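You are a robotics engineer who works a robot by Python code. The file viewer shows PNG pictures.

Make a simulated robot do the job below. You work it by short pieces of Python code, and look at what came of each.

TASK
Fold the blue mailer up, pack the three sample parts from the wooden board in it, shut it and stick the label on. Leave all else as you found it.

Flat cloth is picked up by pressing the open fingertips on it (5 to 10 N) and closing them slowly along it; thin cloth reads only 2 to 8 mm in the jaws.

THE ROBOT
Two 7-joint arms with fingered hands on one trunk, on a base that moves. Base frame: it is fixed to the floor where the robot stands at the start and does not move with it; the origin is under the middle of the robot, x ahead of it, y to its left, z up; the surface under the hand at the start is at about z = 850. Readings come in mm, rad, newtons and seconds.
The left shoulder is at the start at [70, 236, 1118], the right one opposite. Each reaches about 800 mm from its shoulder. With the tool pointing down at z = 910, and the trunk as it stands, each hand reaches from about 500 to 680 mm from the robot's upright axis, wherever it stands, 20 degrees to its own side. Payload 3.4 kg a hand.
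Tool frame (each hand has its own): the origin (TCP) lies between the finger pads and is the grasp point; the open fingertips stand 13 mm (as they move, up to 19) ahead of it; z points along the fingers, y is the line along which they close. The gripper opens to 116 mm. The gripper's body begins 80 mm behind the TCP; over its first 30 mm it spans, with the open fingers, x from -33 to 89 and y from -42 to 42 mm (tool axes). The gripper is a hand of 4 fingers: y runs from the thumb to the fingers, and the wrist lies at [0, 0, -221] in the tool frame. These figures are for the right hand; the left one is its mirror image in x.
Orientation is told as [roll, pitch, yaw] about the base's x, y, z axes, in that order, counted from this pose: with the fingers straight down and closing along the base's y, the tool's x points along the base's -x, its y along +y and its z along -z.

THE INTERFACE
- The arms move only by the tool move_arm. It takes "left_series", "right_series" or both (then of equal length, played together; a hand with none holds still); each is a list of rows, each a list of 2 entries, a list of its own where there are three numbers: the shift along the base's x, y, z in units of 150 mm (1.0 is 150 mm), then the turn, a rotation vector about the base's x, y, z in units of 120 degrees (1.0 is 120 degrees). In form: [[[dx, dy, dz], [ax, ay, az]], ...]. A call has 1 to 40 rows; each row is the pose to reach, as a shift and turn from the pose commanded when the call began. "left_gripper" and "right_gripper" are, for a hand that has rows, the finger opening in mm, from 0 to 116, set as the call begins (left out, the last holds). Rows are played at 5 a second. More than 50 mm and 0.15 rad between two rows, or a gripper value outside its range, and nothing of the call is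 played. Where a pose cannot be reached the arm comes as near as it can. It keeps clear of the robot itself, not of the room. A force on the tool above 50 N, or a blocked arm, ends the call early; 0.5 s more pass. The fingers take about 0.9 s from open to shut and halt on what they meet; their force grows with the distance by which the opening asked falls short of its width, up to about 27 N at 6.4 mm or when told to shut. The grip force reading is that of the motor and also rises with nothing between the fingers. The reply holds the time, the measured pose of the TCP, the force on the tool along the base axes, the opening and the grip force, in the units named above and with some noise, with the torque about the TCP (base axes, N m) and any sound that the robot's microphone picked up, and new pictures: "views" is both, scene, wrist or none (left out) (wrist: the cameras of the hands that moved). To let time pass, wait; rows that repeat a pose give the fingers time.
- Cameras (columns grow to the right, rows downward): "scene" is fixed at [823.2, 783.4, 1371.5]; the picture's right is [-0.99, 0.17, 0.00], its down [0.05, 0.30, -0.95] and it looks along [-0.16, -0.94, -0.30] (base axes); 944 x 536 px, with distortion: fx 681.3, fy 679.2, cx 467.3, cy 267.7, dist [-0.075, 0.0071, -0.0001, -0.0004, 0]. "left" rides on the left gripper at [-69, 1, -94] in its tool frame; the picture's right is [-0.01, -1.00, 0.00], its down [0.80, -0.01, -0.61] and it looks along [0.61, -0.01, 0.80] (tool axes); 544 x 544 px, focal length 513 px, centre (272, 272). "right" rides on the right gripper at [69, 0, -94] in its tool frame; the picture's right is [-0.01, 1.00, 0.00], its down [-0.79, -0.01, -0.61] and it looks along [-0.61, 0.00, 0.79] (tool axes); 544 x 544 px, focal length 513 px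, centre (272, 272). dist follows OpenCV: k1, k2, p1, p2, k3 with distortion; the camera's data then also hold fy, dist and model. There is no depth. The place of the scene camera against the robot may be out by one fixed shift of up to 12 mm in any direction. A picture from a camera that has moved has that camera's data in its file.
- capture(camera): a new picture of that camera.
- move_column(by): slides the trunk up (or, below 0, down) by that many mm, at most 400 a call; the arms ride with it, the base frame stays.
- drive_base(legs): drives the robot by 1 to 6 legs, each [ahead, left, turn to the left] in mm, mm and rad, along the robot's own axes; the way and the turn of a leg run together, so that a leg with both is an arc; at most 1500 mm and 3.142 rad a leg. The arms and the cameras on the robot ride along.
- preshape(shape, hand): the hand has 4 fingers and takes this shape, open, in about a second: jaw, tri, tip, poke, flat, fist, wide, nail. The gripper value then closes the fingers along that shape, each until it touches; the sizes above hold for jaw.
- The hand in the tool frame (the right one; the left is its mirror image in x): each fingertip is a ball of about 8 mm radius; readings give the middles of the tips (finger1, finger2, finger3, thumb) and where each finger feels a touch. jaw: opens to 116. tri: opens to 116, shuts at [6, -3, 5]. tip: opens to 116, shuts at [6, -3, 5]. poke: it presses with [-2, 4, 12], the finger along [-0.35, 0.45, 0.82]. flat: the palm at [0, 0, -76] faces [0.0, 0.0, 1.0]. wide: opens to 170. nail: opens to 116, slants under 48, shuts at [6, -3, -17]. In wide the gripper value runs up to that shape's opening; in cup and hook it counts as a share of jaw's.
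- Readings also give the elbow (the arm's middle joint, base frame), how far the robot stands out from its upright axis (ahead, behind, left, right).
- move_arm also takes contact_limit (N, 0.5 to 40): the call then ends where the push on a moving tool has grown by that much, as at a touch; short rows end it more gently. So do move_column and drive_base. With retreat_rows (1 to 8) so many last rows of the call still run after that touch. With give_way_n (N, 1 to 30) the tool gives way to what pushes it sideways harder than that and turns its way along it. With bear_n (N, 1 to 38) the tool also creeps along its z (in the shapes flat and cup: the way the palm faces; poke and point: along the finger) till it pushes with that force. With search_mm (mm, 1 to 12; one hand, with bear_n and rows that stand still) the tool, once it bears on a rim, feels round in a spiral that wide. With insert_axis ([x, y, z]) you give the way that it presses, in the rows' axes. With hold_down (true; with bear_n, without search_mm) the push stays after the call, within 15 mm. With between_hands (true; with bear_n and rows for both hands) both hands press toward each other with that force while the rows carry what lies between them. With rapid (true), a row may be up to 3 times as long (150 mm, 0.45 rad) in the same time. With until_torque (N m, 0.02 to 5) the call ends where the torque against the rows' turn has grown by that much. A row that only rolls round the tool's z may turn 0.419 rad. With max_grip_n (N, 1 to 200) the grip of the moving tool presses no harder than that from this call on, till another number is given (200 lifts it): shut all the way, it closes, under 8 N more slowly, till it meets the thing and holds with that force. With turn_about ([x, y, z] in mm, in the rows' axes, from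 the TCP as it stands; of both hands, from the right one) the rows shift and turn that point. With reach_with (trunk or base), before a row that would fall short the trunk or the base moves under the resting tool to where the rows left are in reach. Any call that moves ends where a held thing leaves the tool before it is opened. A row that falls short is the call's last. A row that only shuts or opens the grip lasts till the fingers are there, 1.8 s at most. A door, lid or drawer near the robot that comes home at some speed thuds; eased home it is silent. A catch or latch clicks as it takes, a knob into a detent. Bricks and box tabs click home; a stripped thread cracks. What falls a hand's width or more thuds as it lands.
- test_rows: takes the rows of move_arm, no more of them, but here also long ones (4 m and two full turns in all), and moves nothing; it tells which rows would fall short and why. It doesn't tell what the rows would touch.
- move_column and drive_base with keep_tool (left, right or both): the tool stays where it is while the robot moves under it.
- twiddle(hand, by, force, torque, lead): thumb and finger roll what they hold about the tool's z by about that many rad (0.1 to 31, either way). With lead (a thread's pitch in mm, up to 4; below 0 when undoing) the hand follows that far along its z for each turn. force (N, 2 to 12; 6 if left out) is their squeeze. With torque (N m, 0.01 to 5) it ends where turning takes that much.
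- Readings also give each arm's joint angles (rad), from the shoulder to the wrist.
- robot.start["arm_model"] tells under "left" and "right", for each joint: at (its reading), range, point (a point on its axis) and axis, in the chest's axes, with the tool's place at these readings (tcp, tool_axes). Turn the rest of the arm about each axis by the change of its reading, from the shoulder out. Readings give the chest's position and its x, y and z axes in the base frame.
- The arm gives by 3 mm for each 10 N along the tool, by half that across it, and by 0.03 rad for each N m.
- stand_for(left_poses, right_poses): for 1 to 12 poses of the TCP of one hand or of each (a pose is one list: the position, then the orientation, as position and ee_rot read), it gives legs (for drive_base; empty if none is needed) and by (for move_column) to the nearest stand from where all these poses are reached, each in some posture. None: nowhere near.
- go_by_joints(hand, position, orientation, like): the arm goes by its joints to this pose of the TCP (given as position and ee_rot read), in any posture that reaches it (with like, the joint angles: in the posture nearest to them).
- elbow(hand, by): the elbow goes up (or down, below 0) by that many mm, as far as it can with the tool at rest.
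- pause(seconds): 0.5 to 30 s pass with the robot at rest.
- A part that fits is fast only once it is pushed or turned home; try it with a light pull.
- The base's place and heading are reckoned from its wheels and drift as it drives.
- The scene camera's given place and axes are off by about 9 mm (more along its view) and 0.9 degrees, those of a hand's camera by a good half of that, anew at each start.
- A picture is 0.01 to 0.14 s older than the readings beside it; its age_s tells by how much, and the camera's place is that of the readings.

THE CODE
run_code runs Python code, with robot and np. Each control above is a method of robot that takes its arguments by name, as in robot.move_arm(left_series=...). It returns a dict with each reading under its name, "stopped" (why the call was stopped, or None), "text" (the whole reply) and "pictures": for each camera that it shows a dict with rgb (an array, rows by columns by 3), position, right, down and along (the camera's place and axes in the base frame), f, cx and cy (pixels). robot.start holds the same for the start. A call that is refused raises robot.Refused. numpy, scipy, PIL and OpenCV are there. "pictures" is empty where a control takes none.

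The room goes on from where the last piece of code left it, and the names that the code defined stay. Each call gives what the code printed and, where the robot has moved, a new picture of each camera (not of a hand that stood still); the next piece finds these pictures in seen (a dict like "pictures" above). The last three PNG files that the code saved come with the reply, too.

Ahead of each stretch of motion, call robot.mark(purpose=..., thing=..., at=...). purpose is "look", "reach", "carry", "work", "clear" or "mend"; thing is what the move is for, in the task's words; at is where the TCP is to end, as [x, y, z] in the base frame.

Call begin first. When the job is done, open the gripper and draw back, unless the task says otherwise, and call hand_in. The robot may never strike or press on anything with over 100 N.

Request:
begin()

```text
The code runs in /workdir/runs/start0.
time: 0.0
left_position: [408.7, -45.3, 983.8]
left_ee_rot: [0.001, 0.001, 0.001]
left_contact_force: [-0.2, 0.3, -0.4]
left_torque: [0.02, 0.04, -0.03]
left_width: 115.8
left_grip_force: 0.1
left_shape: jaw
left_fingertips: [[-18.9, 66.2, 5.4], [19.0, 65.9, 4.2], [18.4, -66.1, 5.1], [-19.2, -65.3, 5.3]]
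left_joint angles: [1.513, 0.11, -1.243, 1.583, -1.628, 1.894, -0.115]
left_elbow: [341.3, 239.0, 1110.2]
right_position: [301.6, -344.4, 979.1]
right_ee_rot: [0.001, 0.002, 0.0]
right_contact_force: [0.2, -0.4, 1.3]
right_torque: [-0.01, -0.01, -0.02]
right_width: 115.8
right_grip_force: 0.1
right_shape: jaw
right_fingertips: [[19.1, 65.9, 4.8], [-20.1, 65.2, 4.7], [-18.3, -64.9, 4.5], [18.3, -65.2, 4.8]]
right_joint angles: [-0.257, 1.339, 0.674, 2.389, 1.717, -2.014, -0.827]
right_elbow: [77.7, -505.5, 1068.3]
trunk travel left (down, up): [-625.0, 315.0]
robot x, y, heading: [-0.9, -2.2, -0.0]
stands out: [505.0, 263.0, 299.0, 579.0]
chest position: [2.4, -1.1, 1118.8]
chest axes: [[1.0, 0.0, -0.0022], [0.0, 1.0, 0.0016], [0.0022, -0.0016, 1.0]]
at 0 s; pictures: scene, right, left
```

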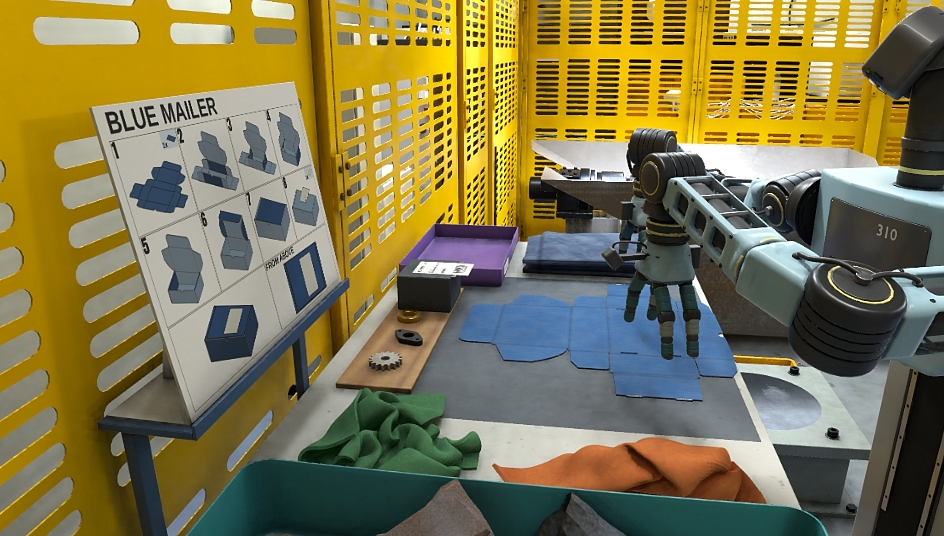

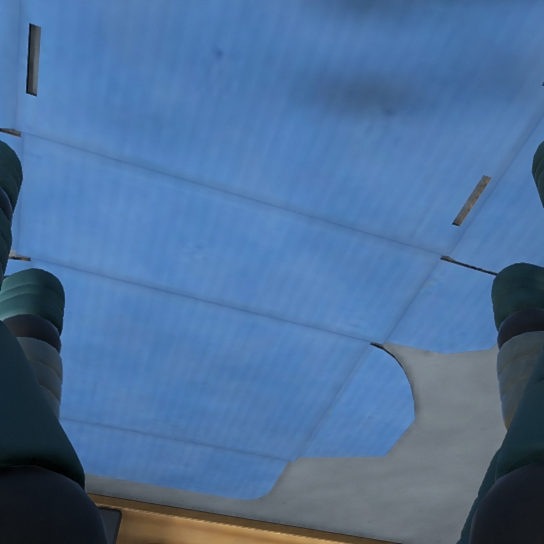

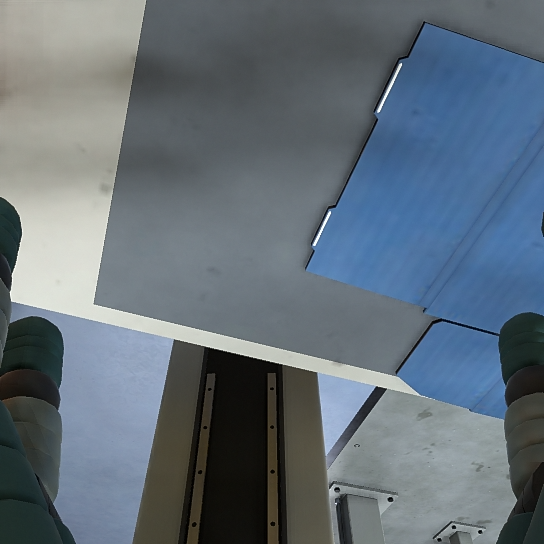

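```python
from PIL import Image
import cv2, json
print(robot.start.keys())
P=robot.start['pictures']
for k,v in P.items():
    print(k,{a:(b if a!='rgb' else b.shape) for a,b in v.items()})
im=Image.fromarray(P['scene']['rgb'])
im.crop((80,60,360,440)).resize((1120,1520),Image.LANCZOS).save('a.png')
im.crop((320,210,780,450)).resize((1840,960),Image.LANCZOS).save('b.png')
print(robot.start['arm_model'])
print([m for m in dir(robot) if not m.startswith('_')])
```

```text
dict_keys(['stopped', 'text', 'time', 'left_position', 'left_ee_rot', 'left_contact_force', 'left_torque', 'left_width', 'left_grip_force', 'left_shape', 'left_fingertips', 'left_joint angles', 'left_elbow', 'right_position', 'right_ee_rot', 'right_contact_force', 'right_torque', 'right_width', 'right_grip_force', 'right_shape', 'right_fingertips', 'right_joint angles', 'right_elbow', 'trunk travel left (down, up)', 'robot x, y, heading', 'stands out', 'chest position', 'chest axes', 'pictures', 'arm_model'])
scene {'position': array([ 823.2,  783.4, 1371.5]), 'right': array([-0.9857,  0.1684,  0.    ]), 'down': array([ 0.0508,  0.2972, -0.9535]), 'along': array([-0.1606, -0.9398, -0.3015]), 'f': 681.3, 'cx': 467.3, 'cy': 267.7, 'fy': 679.2, 'dist': array([-0.075 ,  0.0071, -0.0001, -0.0004,  0.    ]), 'model': 'radial', 'age_s': 0.095, 'rgb': (536, 944, 3)}
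right {'position': array([ 233.3, -343.4, 1073.9]), 'right': array([ 0.0068,  1.    , -0.    ]), 'down': array([ 0.7952, -0.0055,  0.6063]), 'along': array([ 0.6063, -0.0042, -0.7953]), 'f': 513.3, 'cx': 272.0, 'cy': 272.0, 'age_s': 0.127, 'rgb': (544, 544, 3)}
left {'position': array([ 478.4,  -45.1, 1078.2]), 'right': array([ 9.2e-03, -1.0e+00, -6.0e-04]), 'down': array([-0.7942, -0.0076,  0.6076]), 'along': array([-0.6076, -0.0051, -0.7942]), 'f': 513.3, 'cx': 272.0, 'cy': 272.0, 'age_s': 0.107, 'rgb': (544, 544, 3)}
{'left': {'at': [1.5125, 0.10926, -1.24198, 1.58336, -1.62892, 1.89298, -0.11537], 'range': [[-1.15192, 2.96706], [-0.40143, 2.56563], [-2.56563, 2.56563], [0.03491, 2.51327], [-2.86234, 2.86234], [-2.00713, 2.00713], [-3.00197, 3.00197]], 'point': [[67.6, 170.9, 0.0], [67.6, 237.8, -0.1], [149.0, 246.8, -4.7], [342.5, 240.7, -6.3], [381.6, 152.0, 23.2], [404.0, -42.3, 89.0], [404.2, -42.4, 34.0]], 'axis': [[0.0, -1.0, 0.0016], [0.0561, 0.0016, 0.9984], [-0.9925, -0.109, 0.0559], [-0.0179, -0.3225, -0.9464], [-0.1087, 0.9416, -0.3188], [0.9933, 0.1157, 0.0031], [-0.0033, 0.0018, 1.0]], 'slides': [False, False, False, False, False, False, False], 'tcp': [404.7, -42.7, -132.5], 'tool_axes': [[-1.0, -0.0006, -0.0033], [-0.0006, 1.0, -0.0018], [0.0033, -0.0018, -1.0]]}, 'right': {'at': [-0.25587, 1.33937, 0.67405, 2.38901, 1.71705, -2.01341, -0.82711], 'range': [[-1.15192, 2.96706], [-0.40143, 2.56563], [-2.56563, 2.56563], [0.03491, 2.51327], [-2.86234, 2.86234], [-2.00713, 2.00713], [-3.00197, 3.00197]], 'point': [[67.6, -167.5, 0.5], [67.6, -234.4, 0.6], [62.9, -314.2, -17.5], [77.9, -504.7, -48.5], [160.2, -467.2, -2.9], [297.1, -340.7, 85.6], [297.3, -340.8, 30.6]], 'axis': [[0.0, -1.0, 0.0016], [-0.968, 0.0004, 0.251], [-0.0576, -0.9737, -0.2205], [-0.4133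, -0.1778, 0.8931], [0.6632, 0.6132, 0.429], [0.6775, -0.7355, 0.0039], [0.0032, -0.0024, -1.0]], 'slides': [False, False, False, False, False, False, False], 'tcp': [297.8, -341.2, -135.8], 'tool_axes': [[-1.0, -0.0007, -0.0032], [-0.0007, 1.0, -0.0024], [0.0032, -0.0024, -1.0]]}}
['Refused', 'start']
at 0 s; pictures: a.png, b.png
```

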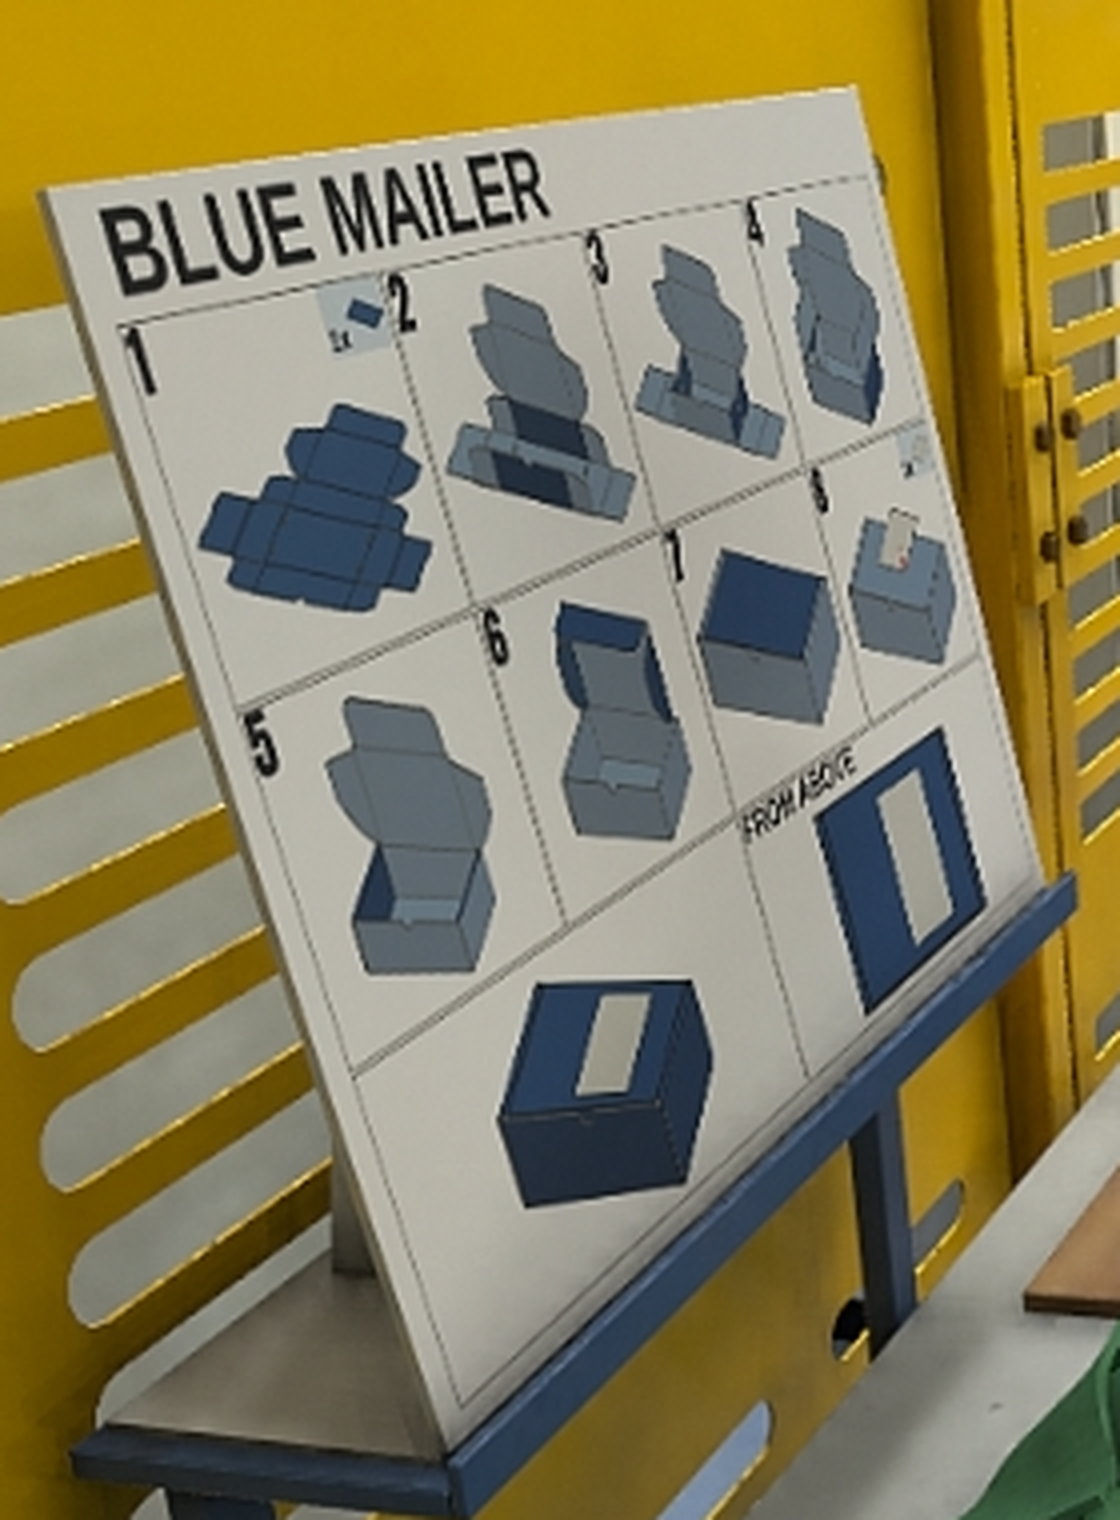

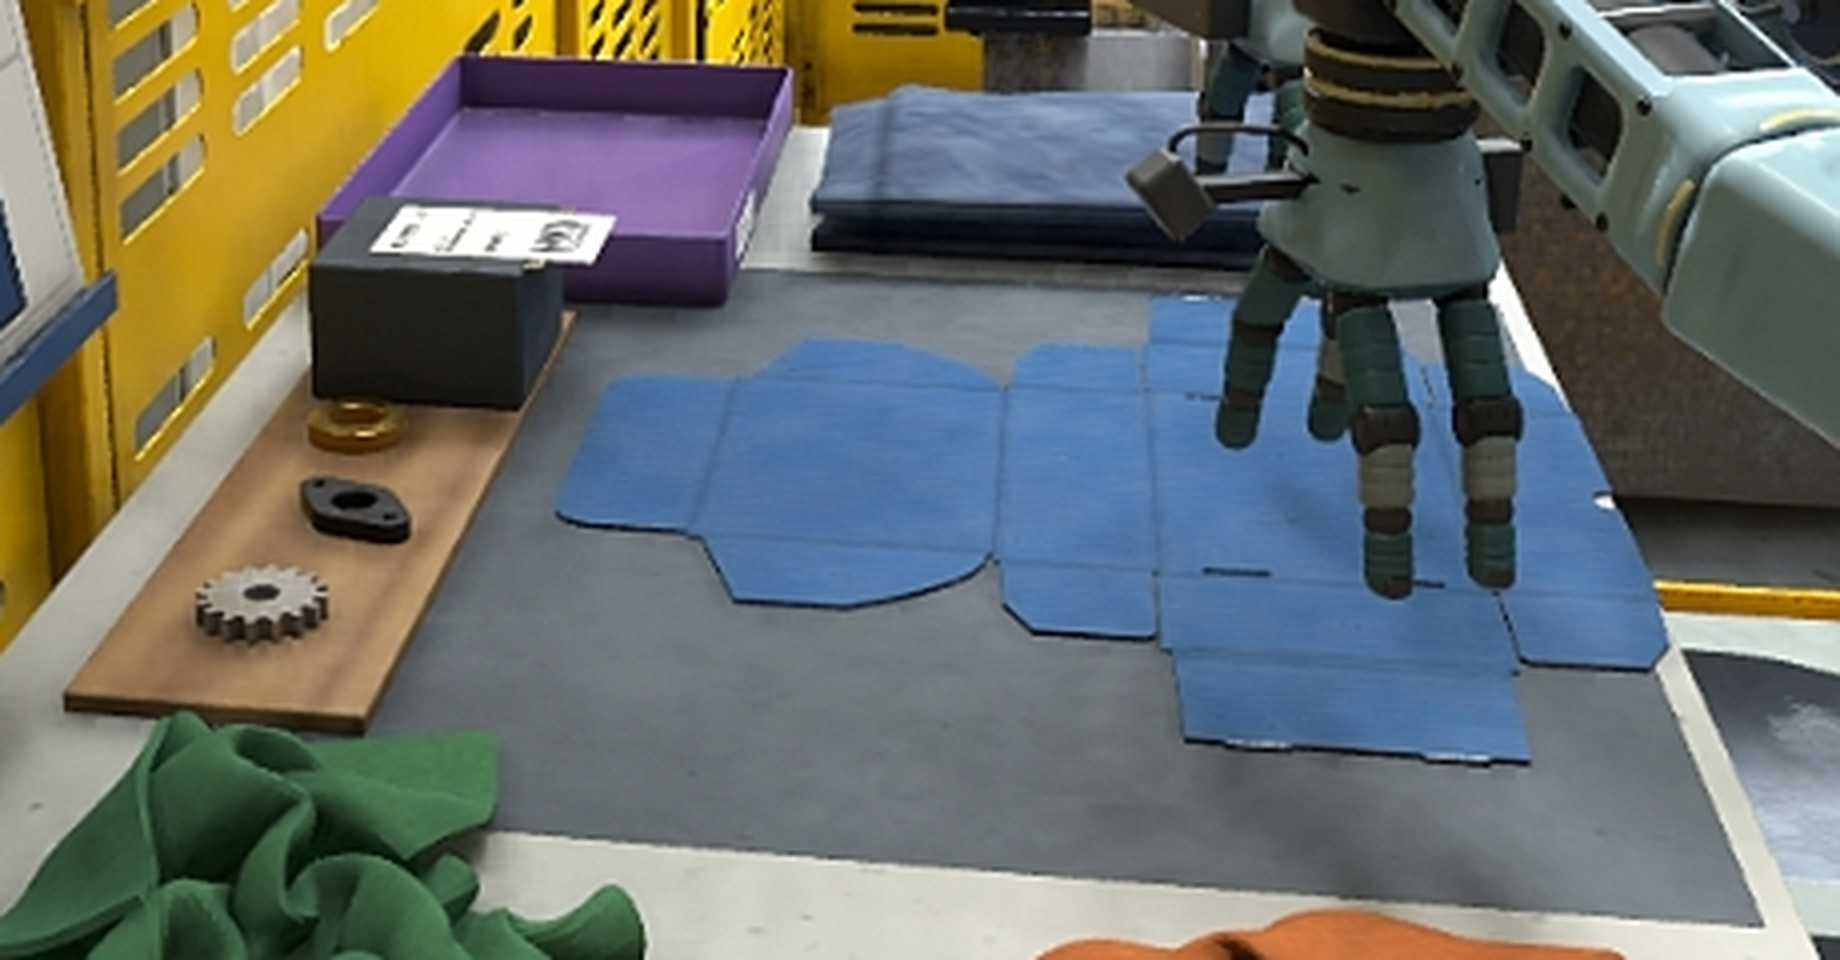

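```python
import numpy as np
def avg(cam,n=8):
    ps=[robot.capture(camera=cam)['pictures'][cam] for i in range(n)]
    p=dict(ps[-1]); p['rgb']=np.mean([q['rgb'].astype(float) for q in ps],0).round().astype(np.uint8)
    return p
def proj(c,X):
    X=np.asarray(X,float); d=X-np.array(c['position'])
    z=d@np.array(c['along']); x=d@np.array(c['right'])/z; y=d@np.array(c['down'])/z
    if 'dist' in c:
        k1,k2,p1,p2,k3=c['dist']; r2=x*x+y*y; s=1+k1*r2+k2*r2*r2+k3*r2**3
        x,y=x*s+2*p1*x*y+p2*(r2+2*x*x), y*s+p1*(r2+2*y*y)+2*p2*x*y
    u=c['f']*x+c['cx']; v=c.get('fy',c['f'])*y+c['cy']
    u=np.where(z>1,u,-1e4); v=np.where(z>1,v,-1e4)
    return np.stack([u,v],-1)
def ray(c,uv):
    uv=np.asarray(uv,float).reshape(-1,2)
    K=np.array([[c['f'],0,c['cx']],[0,c.get('fy',c['f']),c['cy']],[0,0,1]])
    n=cv2.undistortPoints(uv.reshape(-1,1,2),K,np.array(c.get('dist',np.zeros(5)),float)).reshape(-1,2)
    d=n[:,:1]*np.array(c['right'])+n[:,1:]*np.array(c['down'])+np.array(c['along'])
    return d/np.linalg.norm(d,axis=1,keepdims=True)
def onz(c,uv,z):
    d=ray(c,uv); p=np.array(c['position']); t=(z-p[2])/d[:,2]
    return p+d*t[:,None]
def top(c,z,xr,yr,s=2,grid=50):
    # image up = +x, image left = +y
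    xs=np.arange(xr[1],xr[0],-1/s); ys=np.arange(yr[1],yr[0],-1/s)
    X,Y=np.meshgrid(xs,ys,indexing='ij')
    uv=proj(c,np.stack([X,Y,np.full_like(X,z)],-1)).astype(np.float32)
    o=cv2.remap(c['rgb'],uv[...,0],uv[...,1],cv2.INTER_CUBIC)
    if grid:
        for x in np.arange(np.ceil(xr[0]/grid)*grid,xr[1],grid):
            r=int((xr[1]-x)*s); cv2.putText(o,str(int(x)),(2,r-2),0,0.45,(255,255,0),1)
            for y in np.arange(np.ceil(yr[0]/grid)*grid,yr[1],grid):
                q=int((yr[1]-y)*s); cv2.drawMarker(o,(q,r),(255,0,0),0,7,1)
        for y in np.arange(np.ceil(yr[0]/grid)*grid,yr[1],grid):
            q=int((yr[1]-y)*s); cv2.putText(o,str(int(y)),(q+2,14),0,0.45,(255,255,0),1)
    return o
def save(a,n): Image.fromarray(a).save(n)
S0=avg('scene',16); R0=avg('right',6); L0=avg('left',6)
save(top(S0,852,(150,1000),(-700,250),1.5),'a.png')
src=np.float32([[90,107],[294,81],[345,290],[192,425]])
dst=np.float32([[0,0],[1500,0],[1500,1200],[0,1200]])
H=cv2.getPerspectiveTransform(src,dst)
save(cv2.warpPerspective(S0['rgb'],H,(1500,1200),flags=cv2.INTER_LANCZOS4),'b.png')
a=top(R0,852,(150,1000),(-700,250),1.5); b=top(L0,852,(150,1000),(-700,250),1.5)
save(np.maximum(a,b),'c.png')
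```

```text
at 0 s; pictures: a.png, b.png, c.png
```

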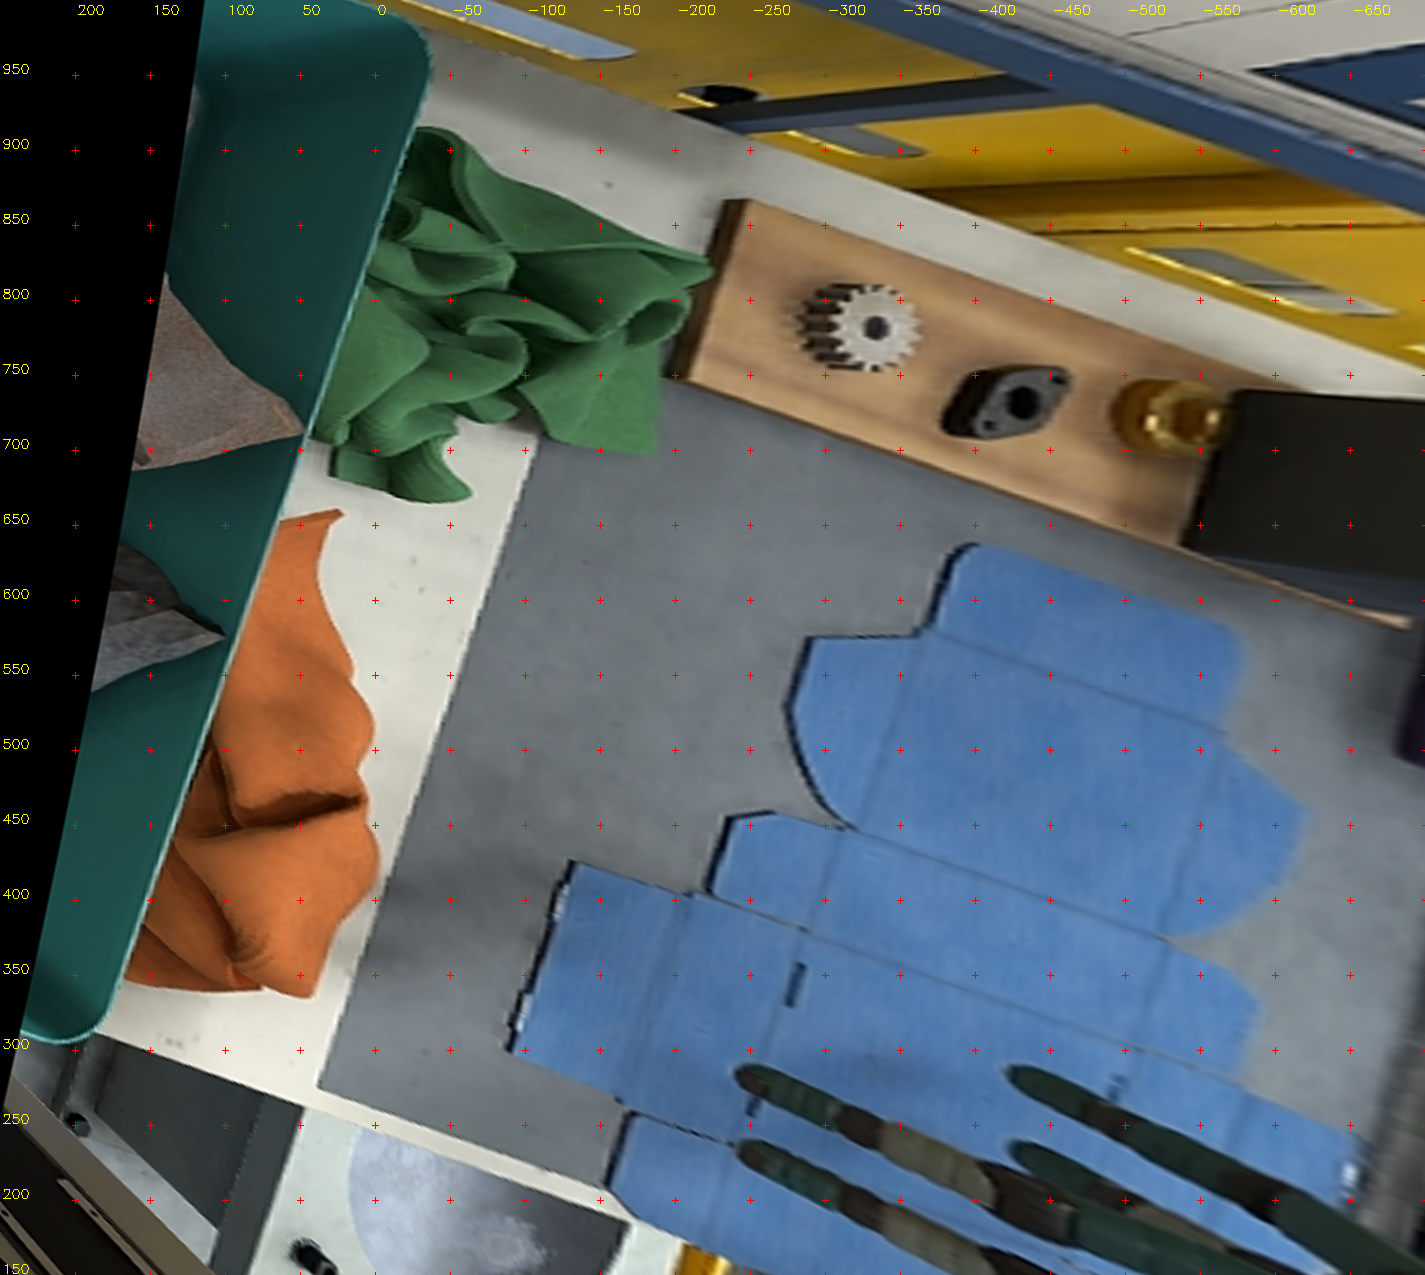

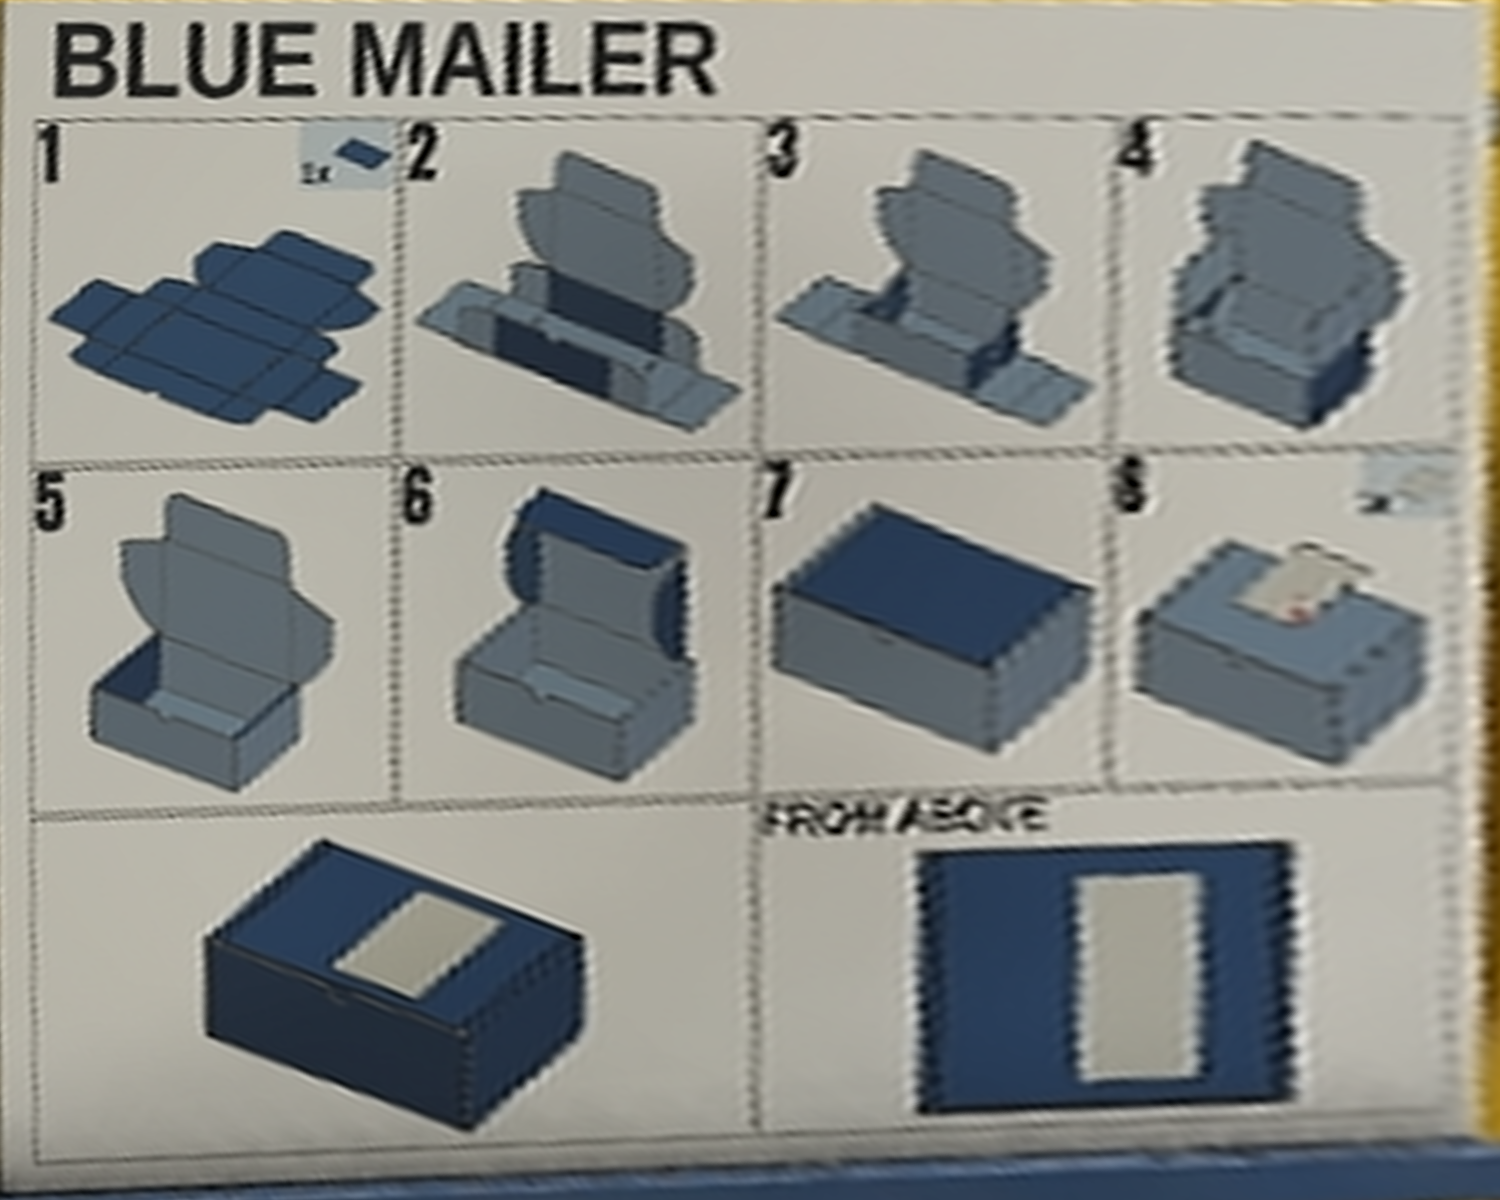

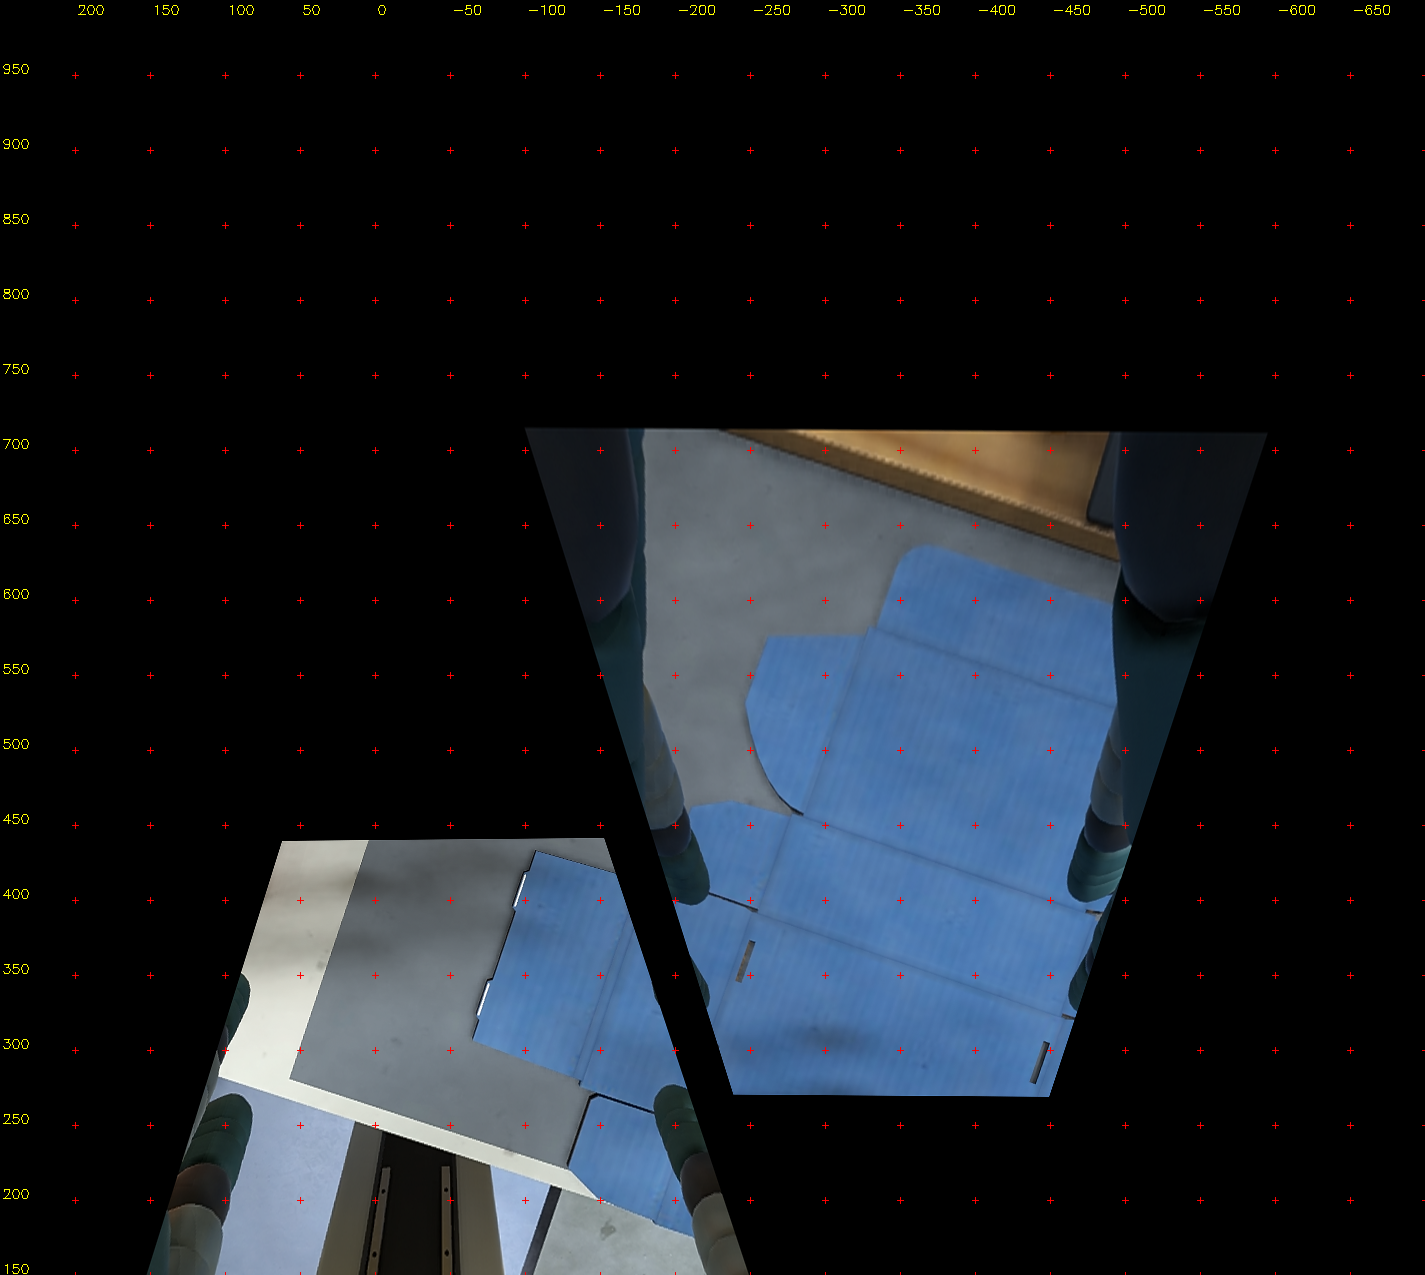

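```python
Image.fromarray(L0['rgb']).crop((280,0,544,440)).resize((1056,1760),Image.BICUBIC).save('a.png')
Image.fromarray(R0['rgb']).resize((1632,1632),Image.BICUBIC).save('b.png')
Image.fromarray(S0['rgb']).crop((560,270,760,420)).resize((1600,1200),Image.BICUBIC).save('c.png')
```

```text
at 0 s; pictures: a.png, b.png, c.png
```

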